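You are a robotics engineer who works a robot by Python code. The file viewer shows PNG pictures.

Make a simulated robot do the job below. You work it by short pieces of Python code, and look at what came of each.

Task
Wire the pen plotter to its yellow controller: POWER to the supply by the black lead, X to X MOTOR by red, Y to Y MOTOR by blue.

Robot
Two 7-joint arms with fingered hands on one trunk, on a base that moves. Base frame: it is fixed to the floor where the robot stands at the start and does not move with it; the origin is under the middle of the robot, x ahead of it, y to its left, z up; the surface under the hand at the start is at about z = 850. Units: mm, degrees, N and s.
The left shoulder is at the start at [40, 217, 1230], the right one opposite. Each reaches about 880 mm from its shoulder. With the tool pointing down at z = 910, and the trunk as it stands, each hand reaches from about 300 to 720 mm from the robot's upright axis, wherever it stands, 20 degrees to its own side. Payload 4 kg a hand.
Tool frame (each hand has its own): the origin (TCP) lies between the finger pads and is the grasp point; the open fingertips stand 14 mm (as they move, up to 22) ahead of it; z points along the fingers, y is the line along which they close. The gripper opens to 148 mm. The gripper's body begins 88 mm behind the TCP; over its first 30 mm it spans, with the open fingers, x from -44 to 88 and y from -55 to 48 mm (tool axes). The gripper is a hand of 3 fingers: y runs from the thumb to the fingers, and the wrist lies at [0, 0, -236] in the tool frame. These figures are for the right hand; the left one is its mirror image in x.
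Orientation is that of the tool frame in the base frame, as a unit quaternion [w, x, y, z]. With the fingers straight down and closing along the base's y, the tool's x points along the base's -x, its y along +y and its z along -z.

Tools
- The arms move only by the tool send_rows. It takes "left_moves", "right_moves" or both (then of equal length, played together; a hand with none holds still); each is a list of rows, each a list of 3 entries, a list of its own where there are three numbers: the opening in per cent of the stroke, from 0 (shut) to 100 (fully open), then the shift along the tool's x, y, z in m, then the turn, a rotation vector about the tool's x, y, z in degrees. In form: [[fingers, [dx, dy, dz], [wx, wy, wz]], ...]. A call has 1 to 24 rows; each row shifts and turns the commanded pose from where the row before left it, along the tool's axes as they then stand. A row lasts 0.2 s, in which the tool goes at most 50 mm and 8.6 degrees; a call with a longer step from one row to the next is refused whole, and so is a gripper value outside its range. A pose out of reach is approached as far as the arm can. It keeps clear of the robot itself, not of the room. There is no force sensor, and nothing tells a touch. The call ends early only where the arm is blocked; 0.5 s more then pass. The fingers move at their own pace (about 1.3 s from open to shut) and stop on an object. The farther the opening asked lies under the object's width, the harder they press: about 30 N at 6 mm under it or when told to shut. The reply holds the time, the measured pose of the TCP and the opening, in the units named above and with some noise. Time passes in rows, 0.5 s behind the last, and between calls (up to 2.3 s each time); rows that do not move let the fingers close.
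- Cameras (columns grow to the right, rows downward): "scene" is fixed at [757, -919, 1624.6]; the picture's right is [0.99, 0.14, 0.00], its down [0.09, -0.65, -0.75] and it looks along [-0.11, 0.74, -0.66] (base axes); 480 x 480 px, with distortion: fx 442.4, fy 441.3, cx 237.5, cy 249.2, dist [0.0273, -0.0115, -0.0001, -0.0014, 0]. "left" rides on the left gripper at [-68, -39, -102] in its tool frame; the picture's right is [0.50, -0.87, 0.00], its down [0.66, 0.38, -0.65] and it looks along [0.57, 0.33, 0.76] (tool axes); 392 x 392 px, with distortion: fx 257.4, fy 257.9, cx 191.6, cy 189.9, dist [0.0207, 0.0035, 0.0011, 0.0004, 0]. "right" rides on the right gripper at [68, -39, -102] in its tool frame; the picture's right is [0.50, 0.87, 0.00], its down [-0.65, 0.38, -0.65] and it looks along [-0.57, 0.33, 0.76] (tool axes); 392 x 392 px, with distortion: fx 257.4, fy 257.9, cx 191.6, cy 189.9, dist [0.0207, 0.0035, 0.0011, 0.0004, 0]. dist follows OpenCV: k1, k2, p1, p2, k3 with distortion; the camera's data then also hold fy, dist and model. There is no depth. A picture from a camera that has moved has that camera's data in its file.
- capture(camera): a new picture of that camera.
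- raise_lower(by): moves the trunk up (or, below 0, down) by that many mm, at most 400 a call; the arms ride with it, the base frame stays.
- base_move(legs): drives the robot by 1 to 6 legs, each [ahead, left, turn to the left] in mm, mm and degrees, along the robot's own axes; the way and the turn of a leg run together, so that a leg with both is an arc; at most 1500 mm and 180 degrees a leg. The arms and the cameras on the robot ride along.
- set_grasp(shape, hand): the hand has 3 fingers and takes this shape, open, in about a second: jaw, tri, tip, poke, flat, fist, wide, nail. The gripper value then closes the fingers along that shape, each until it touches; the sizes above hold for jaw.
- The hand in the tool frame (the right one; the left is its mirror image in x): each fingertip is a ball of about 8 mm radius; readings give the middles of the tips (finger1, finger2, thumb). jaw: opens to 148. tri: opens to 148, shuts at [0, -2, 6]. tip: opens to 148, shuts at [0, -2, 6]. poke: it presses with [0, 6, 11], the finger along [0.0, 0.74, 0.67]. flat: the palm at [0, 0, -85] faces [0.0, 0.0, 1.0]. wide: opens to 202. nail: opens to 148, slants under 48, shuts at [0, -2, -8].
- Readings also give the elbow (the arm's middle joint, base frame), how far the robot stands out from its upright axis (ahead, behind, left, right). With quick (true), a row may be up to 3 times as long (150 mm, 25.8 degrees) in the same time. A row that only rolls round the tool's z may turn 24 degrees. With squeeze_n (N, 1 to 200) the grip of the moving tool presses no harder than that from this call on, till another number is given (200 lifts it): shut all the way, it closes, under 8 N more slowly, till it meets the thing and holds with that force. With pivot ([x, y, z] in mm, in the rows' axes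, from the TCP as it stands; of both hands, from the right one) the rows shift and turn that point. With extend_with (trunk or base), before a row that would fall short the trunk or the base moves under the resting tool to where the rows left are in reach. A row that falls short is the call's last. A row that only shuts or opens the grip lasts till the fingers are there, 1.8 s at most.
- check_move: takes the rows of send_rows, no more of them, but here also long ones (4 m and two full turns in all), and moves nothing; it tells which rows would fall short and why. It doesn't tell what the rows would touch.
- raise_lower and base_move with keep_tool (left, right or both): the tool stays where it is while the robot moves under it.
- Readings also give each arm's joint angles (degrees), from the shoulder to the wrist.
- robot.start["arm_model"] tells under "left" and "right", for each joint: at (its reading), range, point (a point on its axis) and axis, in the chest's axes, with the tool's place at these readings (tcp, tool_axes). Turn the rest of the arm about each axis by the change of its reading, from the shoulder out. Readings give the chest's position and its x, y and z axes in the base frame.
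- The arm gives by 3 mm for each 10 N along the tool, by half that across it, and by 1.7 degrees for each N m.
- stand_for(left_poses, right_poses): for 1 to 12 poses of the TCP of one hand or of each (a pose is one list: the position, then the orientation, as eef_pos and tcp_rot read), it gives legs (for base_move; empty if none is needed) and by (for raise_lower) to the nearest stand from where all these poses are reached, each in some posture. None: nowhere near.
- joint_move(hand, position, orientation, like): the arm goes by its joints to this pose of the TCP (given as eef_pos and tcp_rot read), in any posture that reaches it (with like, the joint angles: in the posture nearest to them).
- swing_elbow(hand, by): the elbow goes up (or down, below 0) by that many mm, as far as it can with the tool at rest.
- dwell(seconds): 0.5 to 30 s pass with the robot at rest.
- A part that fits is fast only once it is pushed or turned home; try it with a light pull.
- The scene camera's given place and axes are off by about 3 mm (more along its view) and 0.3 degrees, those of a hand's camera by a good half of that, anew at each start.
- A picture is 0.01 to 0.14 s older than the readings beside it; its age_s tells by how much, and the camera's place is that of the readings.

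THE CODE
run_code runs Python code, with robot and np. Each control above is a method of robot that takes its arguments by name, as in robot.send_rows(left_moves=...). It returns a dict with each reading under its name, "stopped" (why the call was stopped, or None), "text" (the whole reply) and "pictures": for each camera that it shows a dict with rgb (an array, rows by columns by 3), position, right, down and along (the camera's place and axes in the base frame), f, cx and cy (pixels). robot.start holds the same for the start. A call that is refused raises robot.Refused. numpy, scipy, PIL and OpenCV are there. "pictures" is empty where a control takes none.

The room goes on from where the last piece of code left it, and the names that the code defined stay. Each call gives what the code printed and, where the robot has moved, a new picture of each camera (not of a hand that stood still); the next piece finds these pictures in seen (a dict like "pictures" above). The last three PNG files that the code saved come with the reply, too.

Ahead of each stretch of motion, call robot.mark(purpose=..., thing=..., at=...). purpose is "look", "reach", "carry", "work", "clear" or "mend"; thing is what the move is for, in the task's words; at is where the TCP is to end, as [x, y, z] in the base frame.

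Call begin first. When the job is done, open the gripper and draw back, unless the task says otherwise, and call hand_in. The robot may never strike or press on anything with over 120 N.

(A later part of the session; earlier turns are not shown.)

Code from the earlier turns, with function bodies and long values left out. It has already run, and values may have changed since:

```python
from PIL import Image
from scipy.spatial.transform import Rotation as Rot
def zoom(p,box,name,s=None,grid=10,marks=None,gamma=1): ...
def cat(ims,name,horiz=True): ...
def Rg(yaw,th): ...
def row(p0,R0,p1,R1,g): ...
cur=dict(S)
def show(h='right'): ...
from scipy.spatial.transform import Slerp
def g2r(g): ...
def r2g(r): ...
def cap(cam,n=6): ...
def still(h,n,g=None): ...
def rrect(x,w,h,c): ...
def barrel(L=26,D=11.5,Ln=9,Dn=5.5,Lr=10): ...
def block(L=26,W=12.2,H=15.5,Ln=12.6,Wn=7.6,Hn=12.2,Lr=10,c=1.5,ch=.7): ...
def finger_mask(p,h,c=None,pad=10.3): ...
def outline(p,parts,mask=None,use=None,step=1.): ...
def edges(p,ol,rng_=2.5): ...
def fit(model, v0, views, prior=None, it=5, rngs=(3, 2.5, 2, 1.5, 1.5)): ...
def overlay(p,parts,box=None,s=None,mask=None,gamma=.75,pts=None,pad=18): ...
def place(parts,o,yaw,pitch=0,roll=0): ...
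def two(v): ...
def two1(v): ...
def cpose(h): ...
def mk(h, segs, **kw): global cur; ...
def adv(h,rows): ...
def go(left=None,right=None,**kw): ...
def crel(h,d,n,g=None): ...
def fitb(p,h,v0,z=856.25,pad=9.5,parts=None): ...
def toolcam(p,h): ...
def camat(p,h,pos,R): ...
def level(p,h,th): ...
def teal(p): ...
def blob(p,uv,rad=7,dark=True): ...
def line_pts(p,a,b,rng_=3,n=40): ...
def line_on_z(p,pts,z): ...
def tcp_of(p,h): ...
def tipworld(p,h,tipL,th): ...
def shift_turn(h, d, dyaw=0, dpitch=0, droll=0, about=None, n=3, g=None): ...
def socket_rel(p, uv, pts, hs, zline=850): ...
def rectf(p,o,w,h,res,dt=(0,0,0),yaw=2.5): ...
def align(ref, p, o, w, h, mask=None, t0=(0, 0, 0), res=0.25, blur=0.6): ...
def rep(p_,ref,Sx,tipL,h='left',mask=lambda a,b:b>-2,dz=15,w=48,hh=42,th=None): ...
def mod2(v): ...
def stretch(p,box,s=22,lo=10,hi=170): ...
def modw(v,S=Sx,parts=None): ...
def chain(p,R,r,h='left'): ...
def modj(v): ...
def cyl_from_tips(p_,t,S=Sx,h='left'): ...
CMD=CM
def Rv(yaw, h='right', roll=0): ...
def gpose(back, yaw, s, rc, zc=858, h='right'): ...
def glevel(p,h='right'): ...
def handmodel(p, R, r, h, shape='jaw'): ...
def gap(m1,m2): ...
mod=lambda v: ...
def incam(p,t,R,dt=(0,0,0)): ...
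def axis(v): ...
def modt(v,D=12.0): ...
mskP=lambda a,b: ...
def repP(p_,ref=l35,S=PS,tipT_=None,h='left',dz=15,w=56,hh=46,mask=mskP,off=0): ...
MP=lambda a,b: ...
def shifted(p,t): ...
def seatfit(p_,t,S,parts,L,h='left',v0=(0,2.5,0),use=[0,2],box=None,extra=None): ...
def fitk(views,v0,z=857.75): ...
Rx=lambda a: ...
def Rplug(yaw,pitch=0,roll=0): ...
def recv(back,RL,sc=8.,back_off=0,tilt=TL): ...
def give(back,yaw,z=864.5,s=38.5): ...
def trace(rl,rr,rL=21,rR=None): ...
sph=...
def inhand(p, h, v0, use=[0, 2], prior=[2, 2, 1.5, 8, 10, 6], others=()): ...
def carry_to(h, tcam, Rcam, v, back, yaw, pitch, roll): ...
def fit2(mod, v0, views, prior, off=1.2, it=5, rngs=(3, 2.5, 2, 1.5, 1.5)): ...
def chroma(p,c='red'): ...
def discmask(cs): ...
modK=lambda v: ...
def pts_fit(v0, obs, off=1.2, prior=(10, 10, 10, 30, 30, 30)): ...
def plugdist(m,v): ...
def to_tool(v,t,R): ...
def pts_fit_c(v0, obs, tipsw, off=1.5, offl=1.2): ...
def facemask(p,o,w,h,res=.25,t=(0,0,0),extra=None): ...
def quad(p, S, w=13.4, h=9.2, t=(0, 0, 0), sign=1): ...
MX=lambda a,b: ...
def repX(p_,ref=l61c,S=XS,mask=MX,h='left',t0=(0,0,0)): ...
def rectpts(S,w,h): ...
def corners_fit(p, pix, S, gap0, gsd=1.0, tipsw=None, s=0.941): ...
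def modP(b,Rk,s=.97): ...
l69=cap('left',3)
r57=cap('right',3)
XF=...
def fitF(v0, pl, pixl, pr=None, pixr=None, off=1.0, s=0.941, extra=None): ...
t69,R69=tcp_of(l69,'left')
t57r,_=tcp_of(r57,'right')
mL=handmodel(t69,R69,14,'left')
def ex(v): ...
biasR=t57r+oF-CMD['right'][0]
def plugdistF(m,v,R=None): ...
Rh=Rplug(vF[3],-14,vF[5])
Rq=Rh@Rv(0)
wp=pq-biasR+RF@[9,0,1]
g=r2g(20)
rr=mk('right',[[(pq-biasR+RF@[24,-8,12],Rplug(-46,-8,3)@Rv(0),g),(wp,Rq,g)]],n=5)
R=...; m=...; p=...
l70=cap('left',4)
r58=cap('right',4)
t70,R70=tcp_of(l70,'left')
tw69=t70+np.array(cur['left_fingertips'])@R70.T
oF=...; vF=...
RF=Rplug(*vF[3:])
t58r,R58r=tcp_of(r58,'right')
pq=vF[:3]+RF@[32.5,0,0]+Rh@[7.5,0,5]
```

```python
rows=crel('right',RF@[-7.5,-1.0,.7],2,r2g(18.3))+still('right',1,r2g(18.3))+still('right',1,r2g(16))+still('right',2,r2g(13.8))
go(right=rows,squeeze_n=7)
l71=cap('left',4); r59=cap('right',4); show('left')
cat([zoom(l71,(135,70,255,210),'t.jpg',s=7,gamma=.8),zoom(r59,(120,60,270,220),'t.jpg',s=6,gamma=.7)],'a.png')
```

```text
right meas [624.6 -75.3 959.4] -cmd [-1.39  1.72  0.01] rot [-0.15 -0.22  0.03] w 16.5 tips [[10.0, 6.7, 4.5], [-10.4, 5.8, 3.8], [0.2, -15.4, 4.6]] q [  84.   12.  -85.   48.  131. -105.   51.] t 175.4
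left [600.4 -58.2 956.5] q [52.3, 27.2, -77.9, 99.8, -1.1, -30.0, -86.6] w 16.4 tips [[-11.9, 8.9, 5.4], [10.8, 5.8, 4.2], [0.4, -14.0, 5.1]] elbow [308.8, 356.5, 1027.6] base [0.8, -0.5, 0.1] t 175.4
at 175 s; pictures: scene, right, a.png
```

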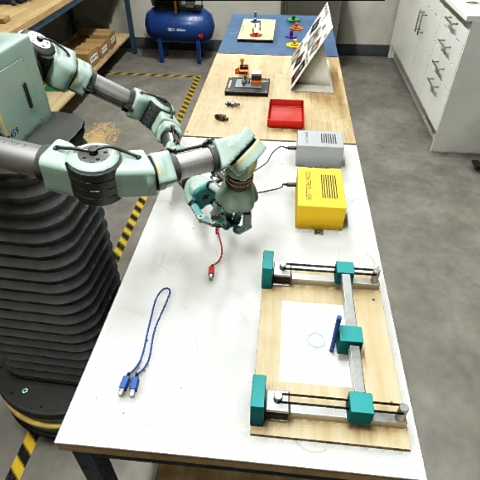

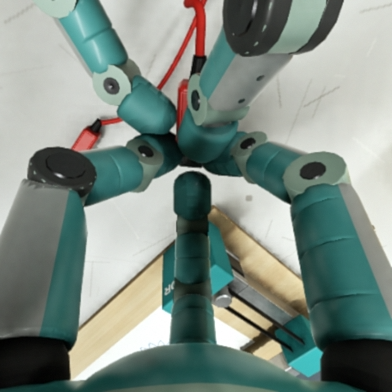

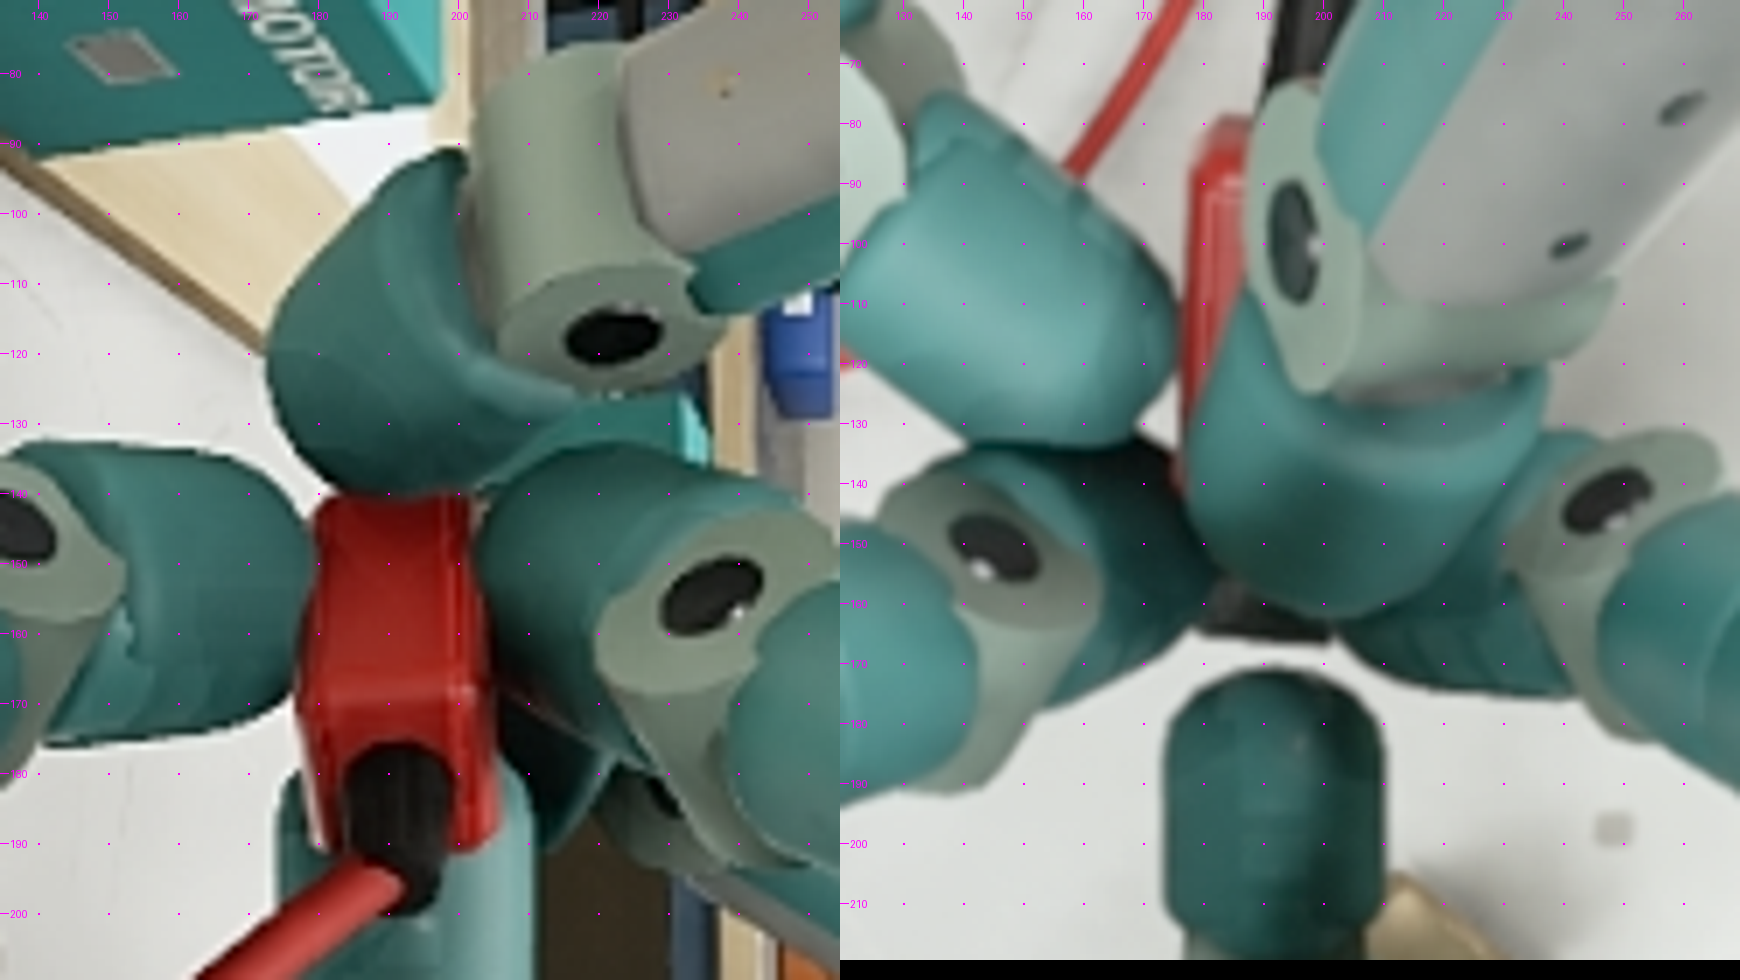

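```python
t71,R71=tcp_of(l71,'left'); tw69=t71+np.array(cur['left_fingertips'])@R71.T
vG,oG=fitF(vF,l71,{'bTL':(201.5,168.3),'bBL':(177.3,169.5),'bTR':(204,188.5),'rel':(191.5,194.3),'fTL':(199.5,138.3)},r59,{'nTR':(179.5,165),'nTL':(202,166.5),'bTR':(178.5,87)},extra=ex,off=1.5)
RG=Rplug(*vG[3:]); t59r,R59r=tcp_of(r59,'right'); twr=t59r+oG+np.array(cur['right_fingertips'])@R59r.T; print((twr-vG[:3])@RG,(tw69-vG[:3])@RG)
cat([overlay(l71,modP(vG[:3],RG)+[twr[0]+8*sph],s=8,box=(145,90,245,210)),overlay(shifted(r59,oG),modP(vG[:3],RG)[1:2]+[t+8*sph for t in twr],s=10,box=(140,110,240,200),gamma=.5)],'a.png')
```

```text
plug [597.26 -48.31 960.08 -45.15 -10.37   3.22   2.07  -2.46  -2.25] sd [0.2  0.88 0.3  0.72 0.84 1.46] res [-1.2 -1.9  0.2  0.1  0.3  2.1 -0.5 -0.1  1.1  0.8  0.1 -0.8  0.5 -1.6
 -0.6  2.3  1.4 -1.6 -1.5 -0.5 -0.3 -1.3]
[[ 35.35  11.04   1.02]
 [ 53.05   0.85   0.35]
 [ 33.86 -13.08   0.47]] [[ 13.84   4.39 -13.19]
 [ 12.77 -15.59  -1.95]
 [ 14.     1.35  12.63]]
at 175 s; pictures: a.png
```

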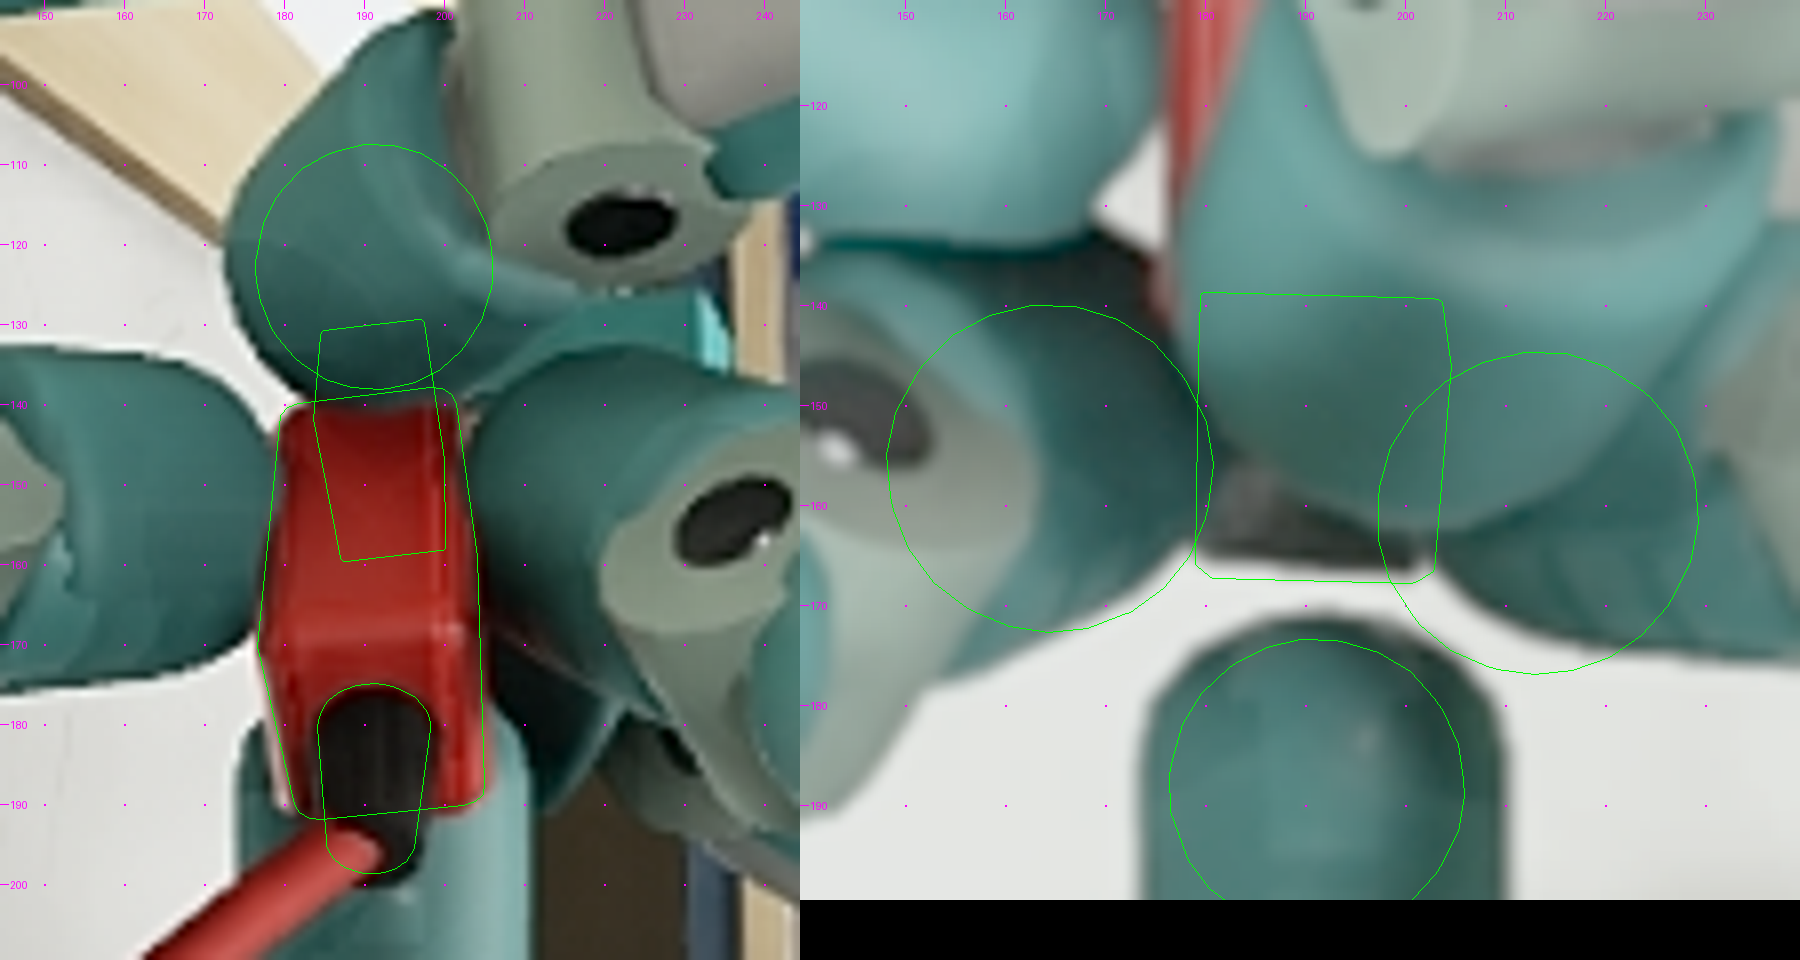

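```python
def recvW(b,RP,sc=-8.5,tilt=8.): R=RP@Rg(0,90-tilt); return np.array(b)+RP@[sc,0,0]-6*R[:,2],R
pinw=vG[:3]+RG@[34.5,0,0]; RG2=Rplug(vG[3]+1,vG[4]+3,vG[5]); bG2=pinw-34.5*RG2[:,0]
pf,Rf=recvW(bG2,RG2,sc=-8.7); bl=t71-CMD['left'][0]; print(bl)
p,R=cpose('left'); pf=pf-.7*bl; sl=Slerp([0,1],Rot.from_matrix([R,Rf])); print(np.degrees(Rot.from_matrix(R.T@Rf).as_rotvec()),R.T@(pf-p))
st=[(.06,.0,19.5),(.55,.3,19.5),(1,.62,19.5),(1,.92,16),(1,1,12.5)]
rl=[];a,b_=p,R
mR=handmodel(t59r+oG,R59r,13,'right')
for u,w,r_ in st:
    pp=p+(pf-p)*u; RRr=sl(w).as_matrix(); rl.append(row(a,b_,pp,RRr,r2g(r_))); a,b_=pp,RRr
    m=handmodel(pp+bl,RRr,r_,'left'); print(np.round(np.linalg.norm(rl[-1][2]),1),plugdistF(m,vG),gap(m,mR))
rl.append([r2g(12.5),[0,0,0],[0,0,0]])
print(robot.check_move(left_moves=rl)['text'])
```

```text
[ 0.94  0.74 -0.04]
[-3.8  -1.89 21.22] [ -3.18   0.54 -23.19]
0.0 ('f10', np.float64(1.5)) [(('f20', 'th0'), np.float64(5.0)), (('th0', 'f10'), np.float64(5.5)), (('th0', 'f11'), np.float64(5.7))]
6.5 ('f10', np.float64(1.7)) [(('th0', 'f11'), np.float64(14.1)), (('th0', 'f10'), np.float64(14.1)), (('f20', 'th0'), np.float64(16.1))]
6.9 ('th0', np.float64(4.7)) [(('th0', 'f10'), np.float64(23.1)), (('th0', 'f11'), np.float64(23.1)), (('f20', 'th0'), np.float64(26.8))]
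6.5 ('th0', np.float64(1.8)) [(('th0', 'f10'), np.float64(24.0)), (('th0', 'f11'), np.float64(24.1)), (('th0', 'th0'), np.float64(25.9))]
1.7 ('th0', np.float64(-1.6)) [(('th0', 'f10'), np.float64(24.5)), (('th0', 'f11'), np.float64(24.8)), (('th0', 'th0'), np.float64(25.8))]
every row is in reach
left fingertips at the last pose, as now bent (base frame): [[597.0, -32.0, 952.0], [580.0, -48.0, 953.0], [592.0, -46.0, 973.0]]
at 175 s; pictures: scene
```

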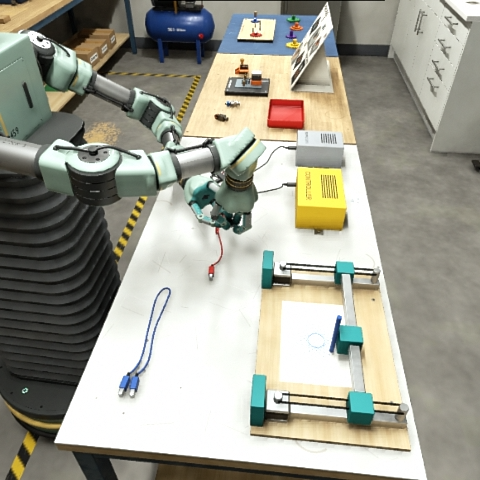

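```python
go(left=rl,squeeze_n=2)
l72=cap('left',2); r60=cap('right',2); show('right')
cat([zoom(l72,(145,90,245,210),'t.jpg',s=8,gamma=.7),zoom(r60,(120,20,270,200),'t.jpg',s=6,gamma=.7)],'a.png')
```

```text
left meas [586.6 -39.2 959. ] -cmd [ 0.98 -0.15 -2.03] rot [-0.16  0.04 -0.18] w 12.3 tips [[-10.0, 5.7, 4.8], [9.8, 4.9, 3.9], [-0.2, -12.3, 4.6]] q [ 60.  31. -88. 106.   0. -38. -96.] t 177.2
right [624.6 -75.3 959.4] q [84.4, 12.5, -84.7, 48.2, 130.9, -105.3, 51.1] w 15.4 tips [[10.1, 7.2, 5.1], [-9.0, 5.3, 3.4], [0.5, -13.3, 4.5]] elbow [401.6, -268.0, 1196.9] base [0.8, -0.5, 0.1] t 177.2
at 177 s; pictures: scene, left, a.png
```

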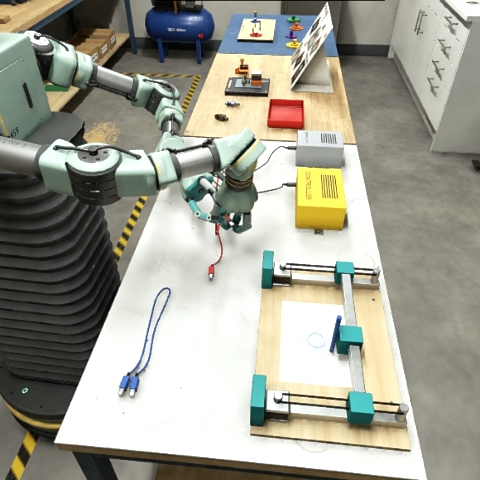

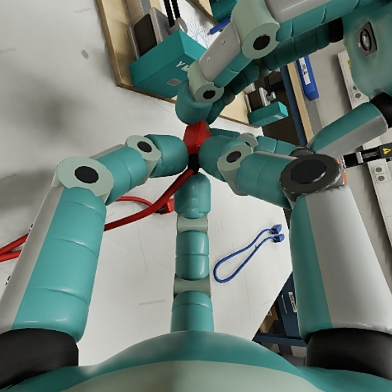

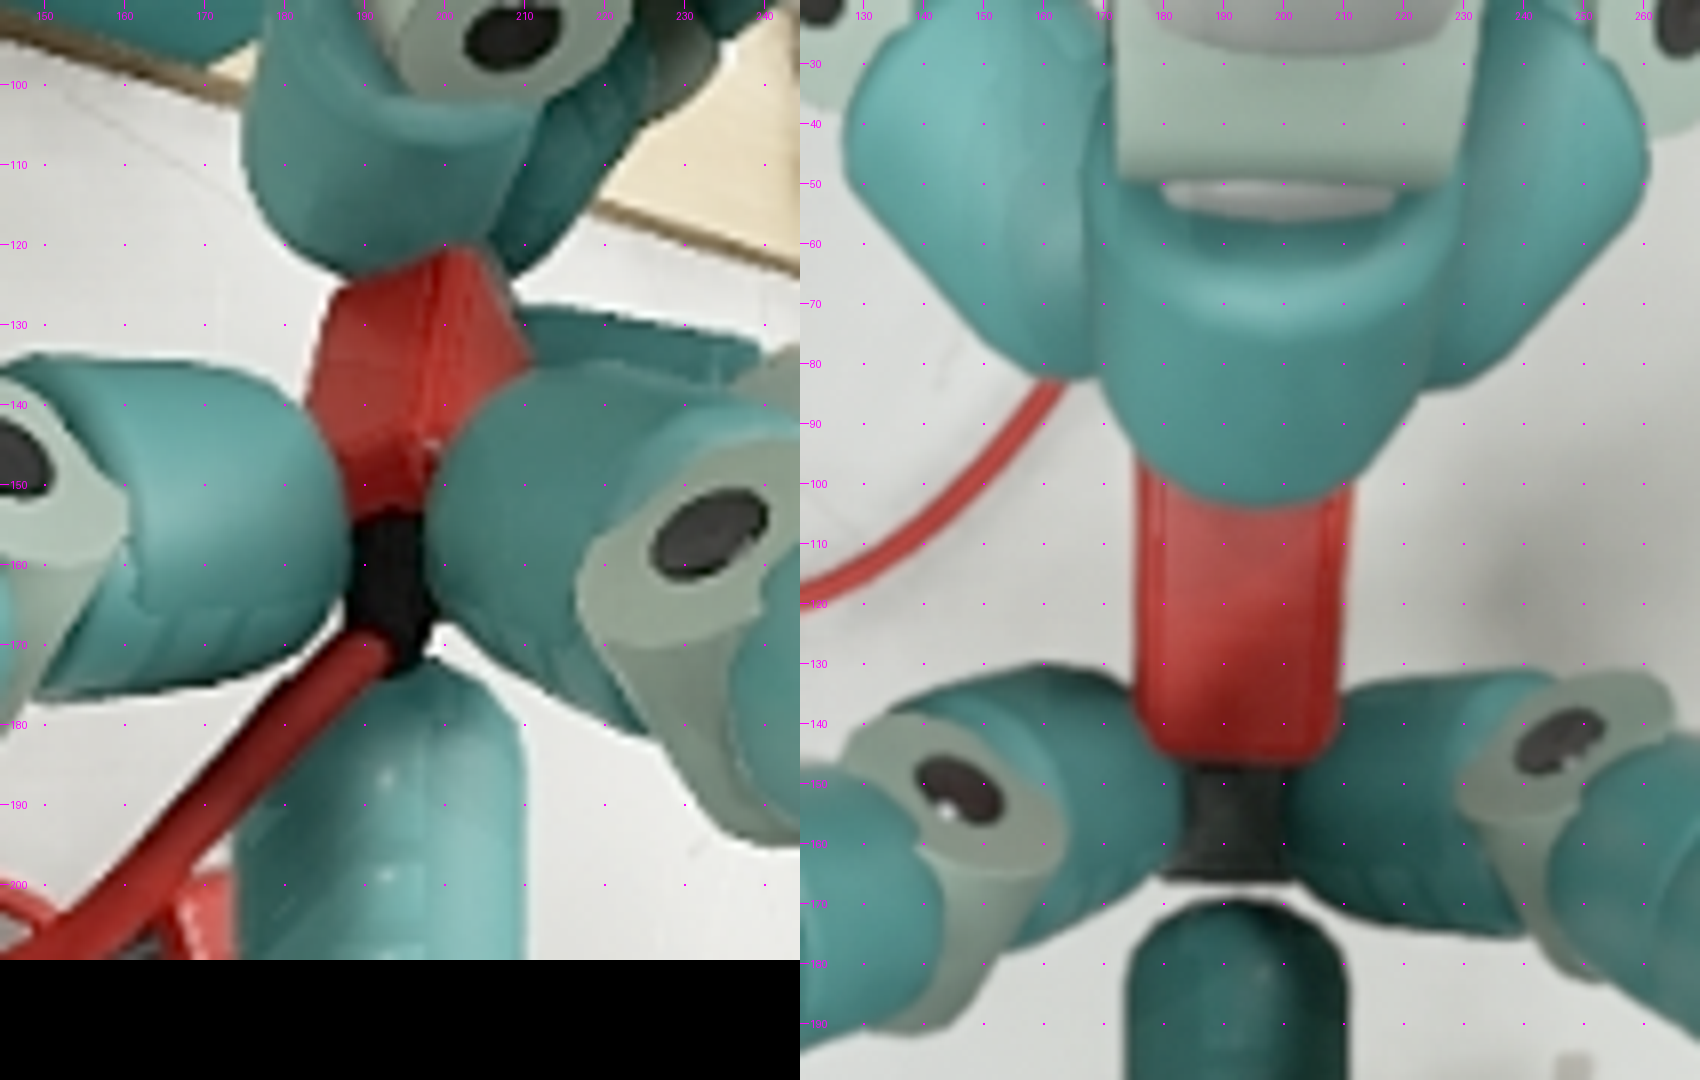

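```python
l72=cap('left',6); r60=cap('right',6)
t72,R72=tcp_of(l72,'left'); tw72=t72+np.array(cur['left_fingertips'])@R72.T
def exW(v):
    c=(t72+R72@[0,-.3,4.5]-v[:3])@Rplug(*v[3:6]); return c[1:]/.8
vH,oH=fitF(vG,l72,{'bTL':(198.3,145),'fTL':(201.3,121),'fBL':(186.5,125.7),'rel':(193.3,169.3),'fTR':(211,135.5)},r60,{'nTR':(179.7,166),'nTL':(203,166),'fTR':(177,144),'fTL':(208,144)},extra=exW,off=1.5)
RH=Rplug(*vH[3:]); t60r,R60r=tcp_of(r60,'right'); twr=t60r+oH+np.array(cur['right_fingertips'])@R60r.T; print((twr-vH[:3])@RH,(tw72-vH[:3])@RH)
e=Rot.from_matrix(Rg(0,82)@R72.T@RH).as_euler('ZYX',degrees=True); print('plug yaw,pitch,roll with the hand at Rg(0,82)',e*[1,-1,1])
cat([overlay(l72,modP(vH[:3],RH)+[t+8*sph for t in tw72],s=11,box=(155,110,235,200),gamma=.6),overlay(shifted(r60,oH),modP(vH[:3],RH)+[t+8*sph for t in tw72],s=6,box=(120,20,270,185),gamma=.7)],'a.png')
```

```text
plug [595.   -48.23 957.1  -42.2   -6.97   5.04   0.04  -1.02  -1.13] sd [0.37 0.91 0.55 0.73 0.76 1.59] res [-0.8 -0.1  0.4 -2.8 -0.9  0.1 -0.1  0.5  1.2  2.4  0.9 -1.1  0.3 -1.3
  0.1  1.3 -1.4  1.   0.  -0.7 -0.8  0.6 -0.4]
[[ 34.81  11.05   1.96]
 [ 50.36  -0.32   1.78]
 [ 32.7  -11.48   2.74]] [[ -9.51  10.32  -6.6 ]
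 [-11.    -9.4   -5.08]
 [ -7.48   0.99  11.53]]
plug yaw,pitch,roll with the hand at Rg(0,82) [2.05 0.24 1.75]
at 177 s; pictures: a.png
```

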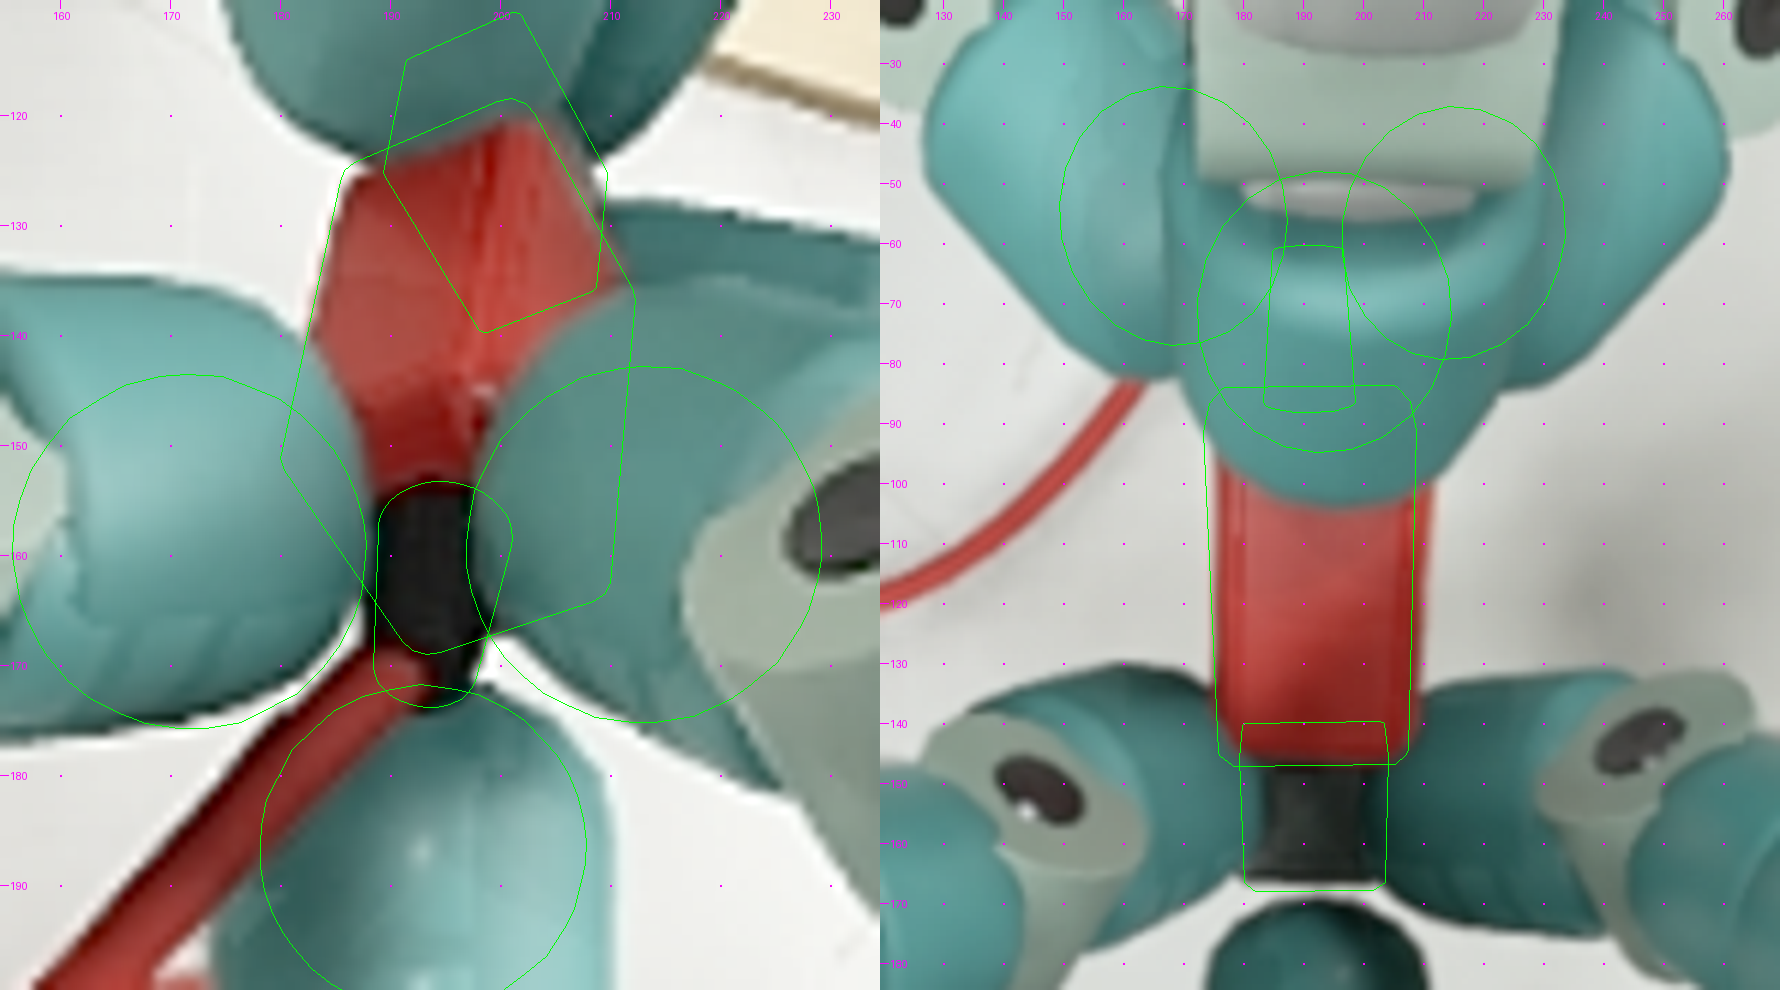

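```python
p,R=cpose('left'); Rn=R@Rot.from_rotvec(np.radians([0,0,1.5])).as_matrix()
rows=mk('left',[[(p+R@[0,0,3.2],Rn,None)]],n=1,ease=False)+still('left',1)
go(left=rows,squeeze_n=1.5)
go(left=still('left',2,0),squeeze_n=6)
l73=cap('left',4); r61=cap('right',4); show('right')
cat([zoom(l73,(155,110,235,200),'t.jpg',s=11,gamma=.6),zoom(r61,(120,20,270,185),'t.jpg',s=6,gamma=.7)],'a.png')
```

```text
left meas [588.4 -40.9 959.8] -cmd [ 0.55  0.28 -0.38] rot [0.08 0.33 0.29] w 11.2 tips [[-10.0, 5.7, 4.8], [9.8, 4.9, 3.9], [-0.2, -12.3, 4.6]] q [ 61.  31. -89. 106.   0. -39. -97.] t 178.3
left meas [588.3 -41.  959.6] -cmd [ 0.45  0.18 -0.58] rot [0.08 0.33 0.29] w 10.5 tips [[-10.0, 5.7, 4.8], [9.0, 5.5, 5.2], [0.3, -8.8, 5.3]] q [ 61.  31. -89. 106.   0. -39. -97.] t 179.0
right [625.5 -77.3 960.2] q [84.5, 12.5, -84.7, 48.1, 130.8, -105.4, 51.0] w 13.0 tips [[9.3, 7.4, 5.0], [-6.4, 3.4, 3.5], [0.3, -12.5, 4.5]] elbow [401.6, -268.0, 1196.9] base [0.8, -0.5, 0.1] t 179.0
at 179 s; pictures: scene, a.png
```

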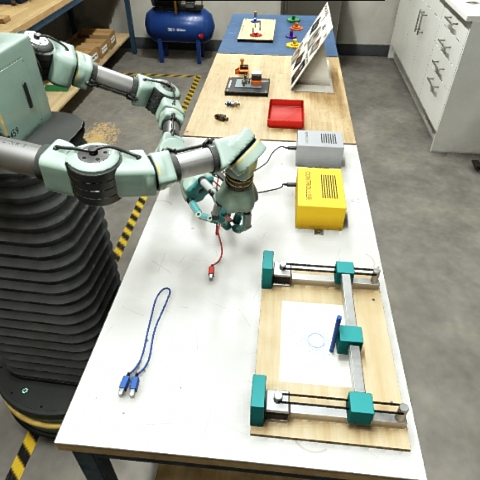

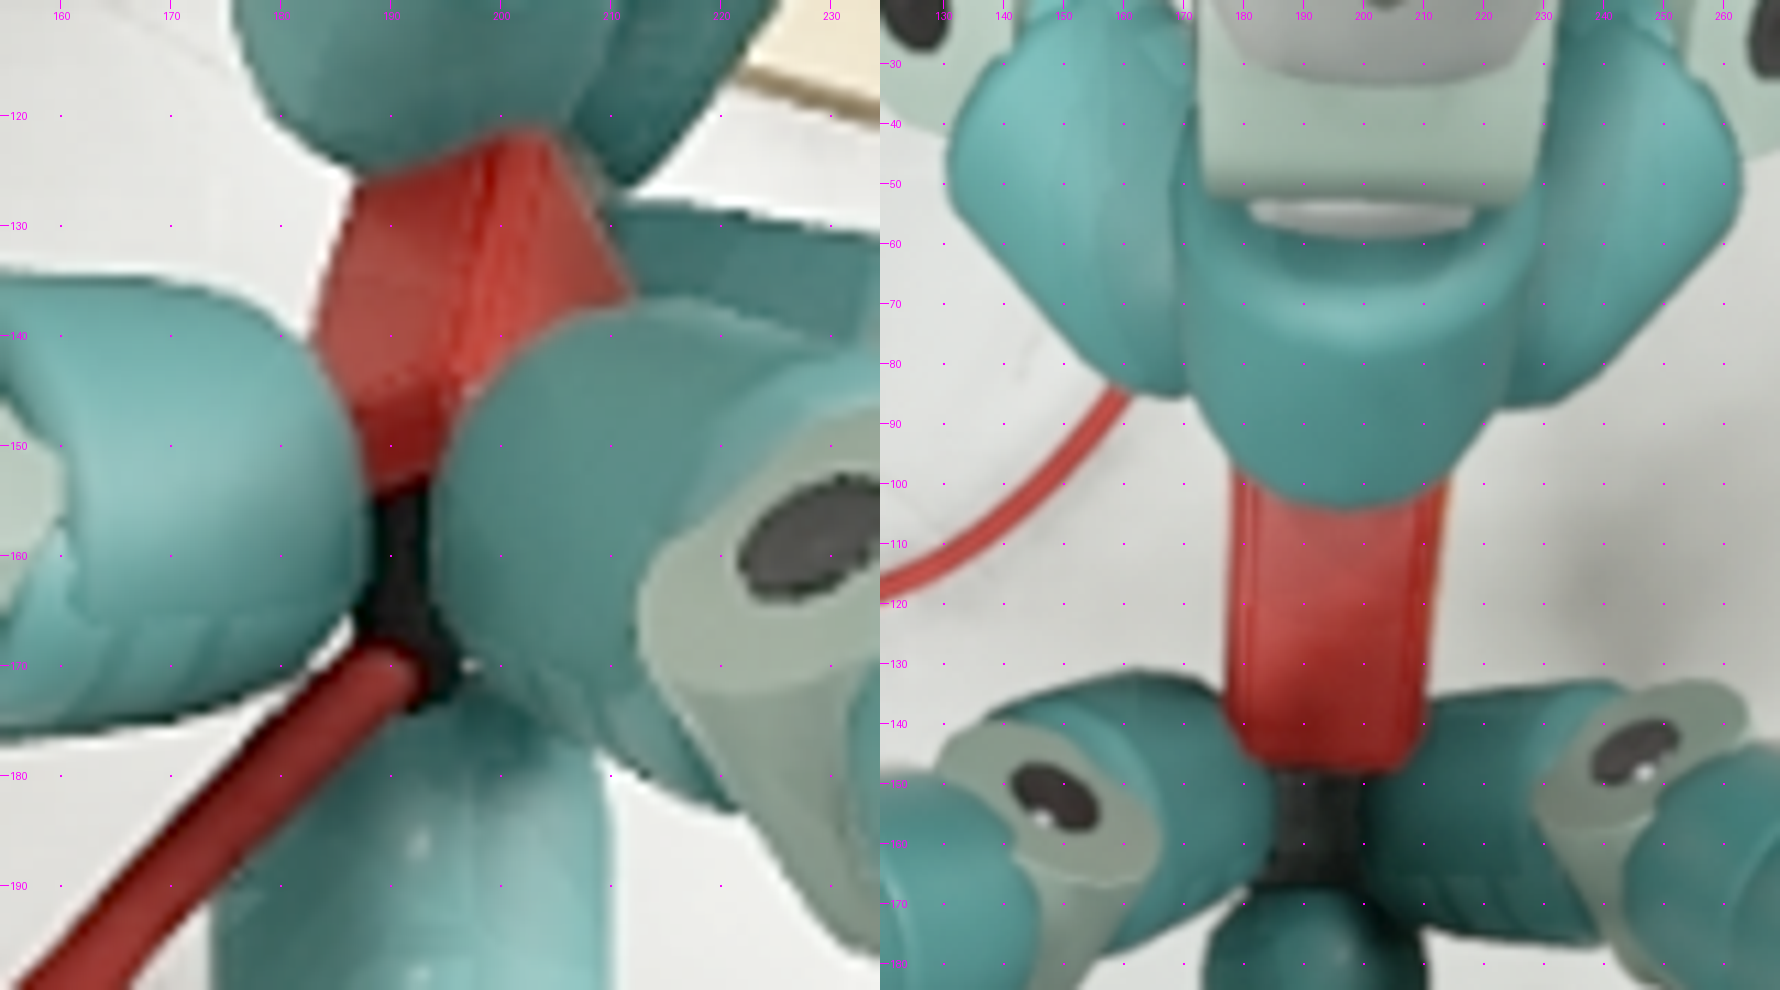

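```python
import inspect
print(XF, vH)
show('left');show('right')
```

```text
{'bTL': [0.4, 7.3, 5.6], 'fTL': [26.5, 7.3, 5.6], 'bBL': [0.4, 7.3, -5.6], 'fBL': [26.5, 7.3, -5.6], 'bTR': [0.4, -7.3, 5.6], 'fTR': [26.5, -7.3, 5.6], 'bBR': [0.4, -7.3, -5.6], 'fBR': [26.5, -7.3, -5.6], 'rel': [-10, 0, 0], 'nTL': [38.5, 6, 3.6], 'nBL': [38.5, 6, -3.6], 'nTR': [38.5, -6, 3.6], 'nBR': [38.5, -6, -3.6]} [595.   -48.23 957.1  -42.2   -6.97   5.04]
left [588.3 -41.  959.6] q [60.9, 30.7, -89.0, 105.8, 0.5, -39.0, -96.7] w 10.5 tips [[-10.0, 5.7, 4.8], [9.0, 5.5, 5.2], [0.3, -8.8, 5.3]] elbow [327.0, 376.1, 1070.4] base [0.8, -0.5, 0.1] t 179.0
right [625.5 -77.3 960.2] q [84.5, 12.5, -84.7, 48.1, 130.8, -105.4, 51.0] w 13.0 tips [[9.3, 7.4, 5.0], [-6.4, 3.4, 3.5], [0.3, -12.5, 4.5]] elbow [401.6, -268.0, 1196.9] base [0.8, -0.5, 0.1] t 179.0
at 179 s; pictures: none, as the robot has not moved
```

```python
l74=cap('left',4); r62=cap('right',4)
a=zoom(l74,(100,90,300,290),'a.png',s=5,gamma=.8); b=zoom(r62,(100,90,300,290),'b.png',s=5,gamma=.8)
show('left');show('right')
```

```text
left [588.3 -41.  959.6] q [60.9, 30.7, -89.0, 105.8, 0.5, -39.0, -96.7] w 10.5 tips [[-10.0, 5.7, 4.8], [9.0, 5.5, 5.2], [0.3, -8.8, 5.3]] elbow [327.0, 376.1, 1070.4] base [0.8, -0.5, 0.1] t 179.0
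right [625.5 -77.3 960.2] q [84.5, 12.5, -84.7, 48.1, 130.8, -105.4, 51.0] w 13.0 tips [[9.3, 7.4, 5.0], [-6.4, 3.4, 3.5], [0.3, -12.5, 4.5]] elbow [401.6, -268.0, 1196.9] base [0.8, -0.5, 0.1] t 179.0
at 179 s; pictures: a.png, b.png
```

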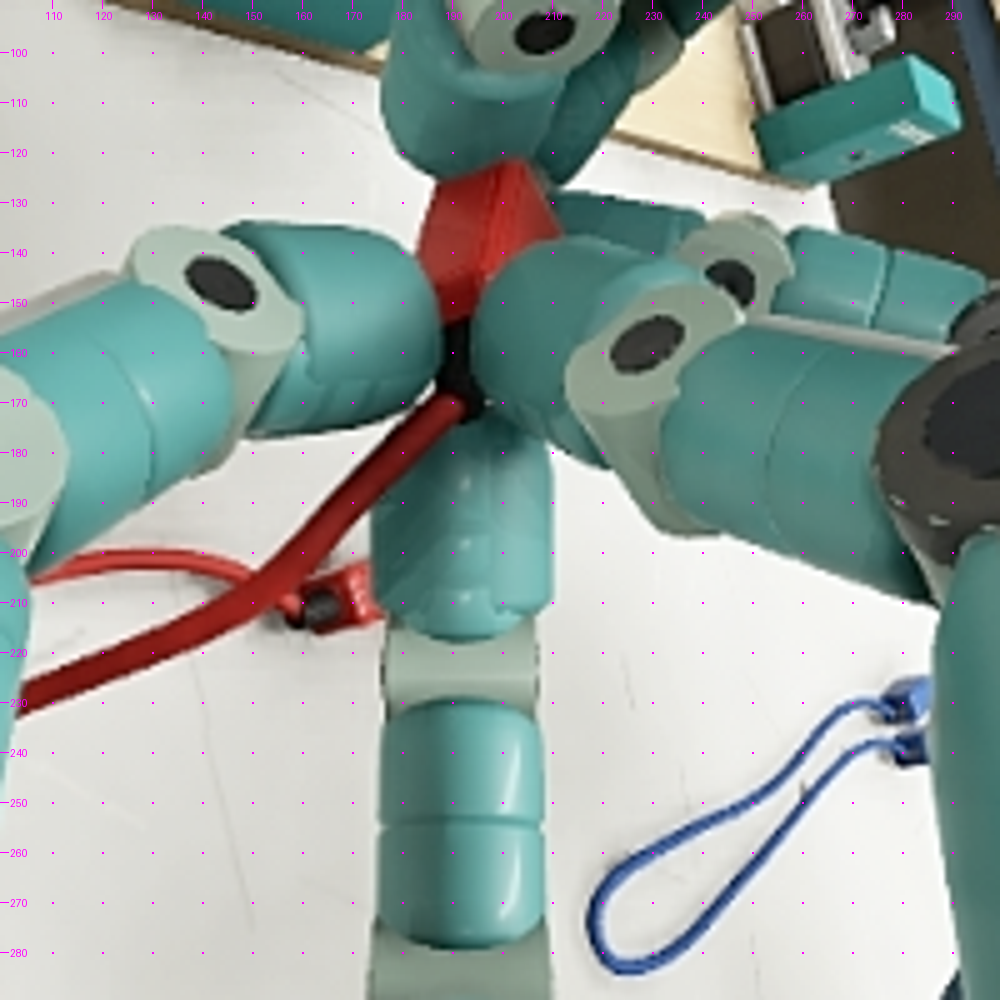

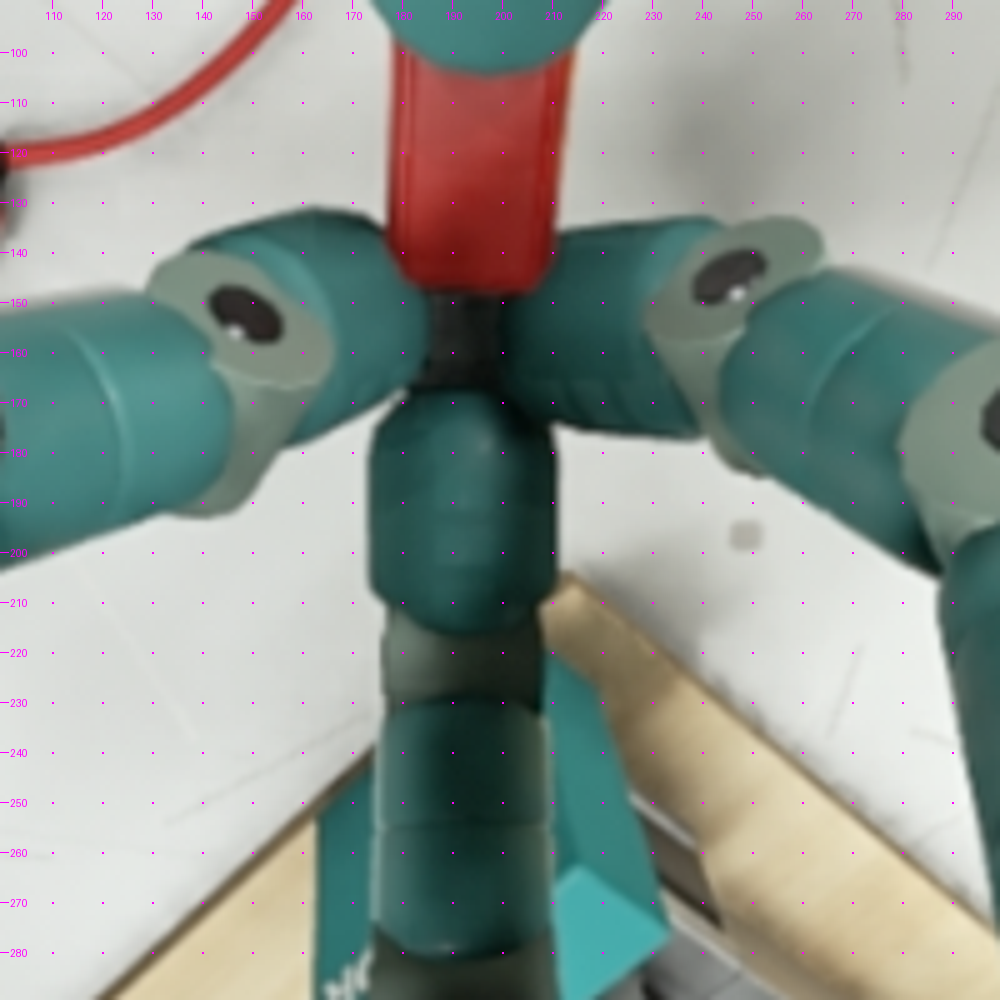

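```python
robot.mark(purpose='mend',thing='red lead plug for X',at=[588,-41,960])
r=go(left=still('left',2,0),squeeze_n=10)
l75=r['pictures'].get('left') or cap('left',2)
a=zoom(l74,(150,100,240,190),'t.jpg',s=8,gamma=.8); b=zoom(l75,(150,100,240,190),'t.jpg',s=8,gamma=.8); cat([a,b]).save('a.png') if False else None
im=Image.new('RGB',(1440,720)); im.paste(a,(0,0)); im.paste(b,(720,0)); im.save('a.png'); show('right')
```

```text
left meas [588.3 -41.  959.5] -cmd [ 0.45  0.18 -0.68] rot [0.08 0.33 0.29] w 9.9 tips [[-10.0, 5.7, 4.8], [9.0, 5.5, 5.2], [0.3, -8.7, 4.3]] q [ 61.  31. -89. 106.   0. -39. -97.] t 179.5
right [625.5 -77.3 960.3] q [84.5, 12.5, -84.7, 48.1, 130.8, -105.4, 51.0] w 13.0 tips [[9.3, 7.4, 5.0], [-6.4, 3.4, 3.5], [0.3, -12.5, 4.5]] elbow [401.6, -268.0, 1196.9] base [0.8, -0.5, 0.1] t 179.5
at 180 s; pictures: scene, a.png
```

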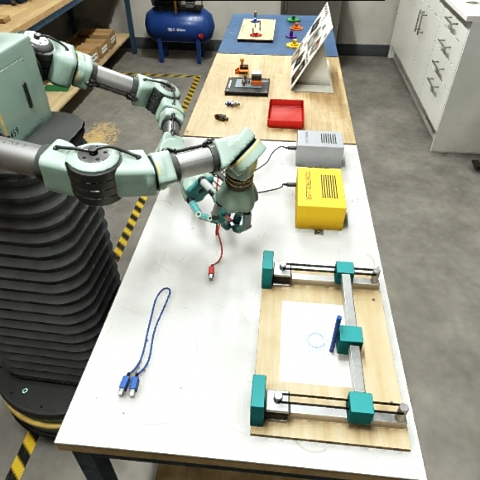

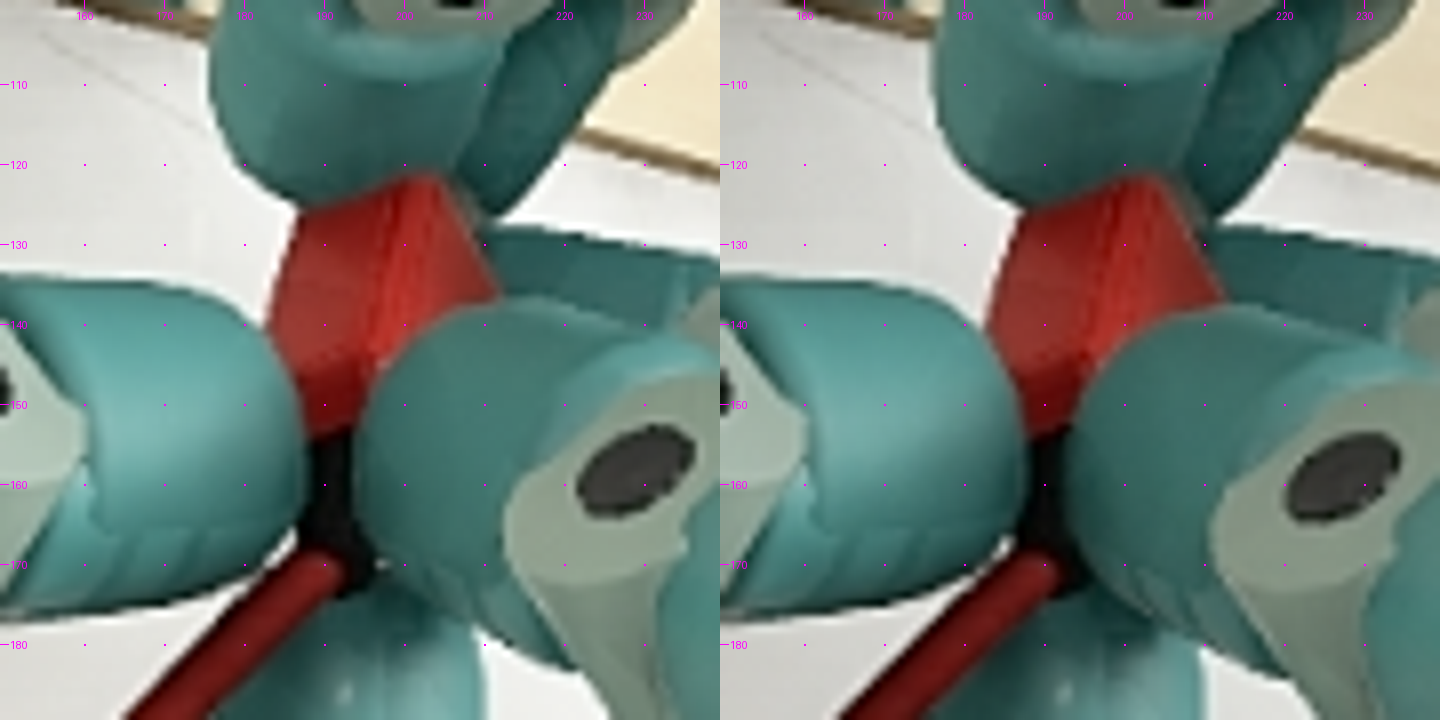

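```python
robot.mark(purpose='clear',thing='red lead plug for X',at=[640,-90,990])
r=go(right=still('right',1,r2g(19)))
l76=cap('left',3); r63=cap('right',3)
a=zoom(l76,(150,90,240,180),'t.jpg',s=8,gamma=.8); b=zoom(r63,(150,90,240,180),'t.jpg',s=8,gamma=.8)
im=Image.new('RGB',(1440,720)); im.paste(a,(0,0)); im.paste(b,(720,0)); im.save('a.png'); show('left')
```

```text
right meas [623.5 -75.5 959.6] -cmd [-2.49  1.52  0.21] rot [-0.15 -0.22  0.03] w 22.7 tips [[14.2, 9.8, 4.8], [-10.6, 6.4, 4.4], [0.8, -18.4, 5.6]] q [  84.   12.  -85.   48.  131. -105.   51.] t 180.9
left [588.6 -40.8 960.8] q [60.9, 30.5, -88.9, 105.7, 0.5, -39.0, -96.7] w 10.3 tips [[-10.2, 4.8, 5.4], [9.0, 3.8, 5.2], [0.3, -8.7, 4.3]] elbow [330.7, 379.5, 1070.3] base [0.8, -0.5, 0.1] t 180.9
at 181 s; pictures: scene, right, a.png
```

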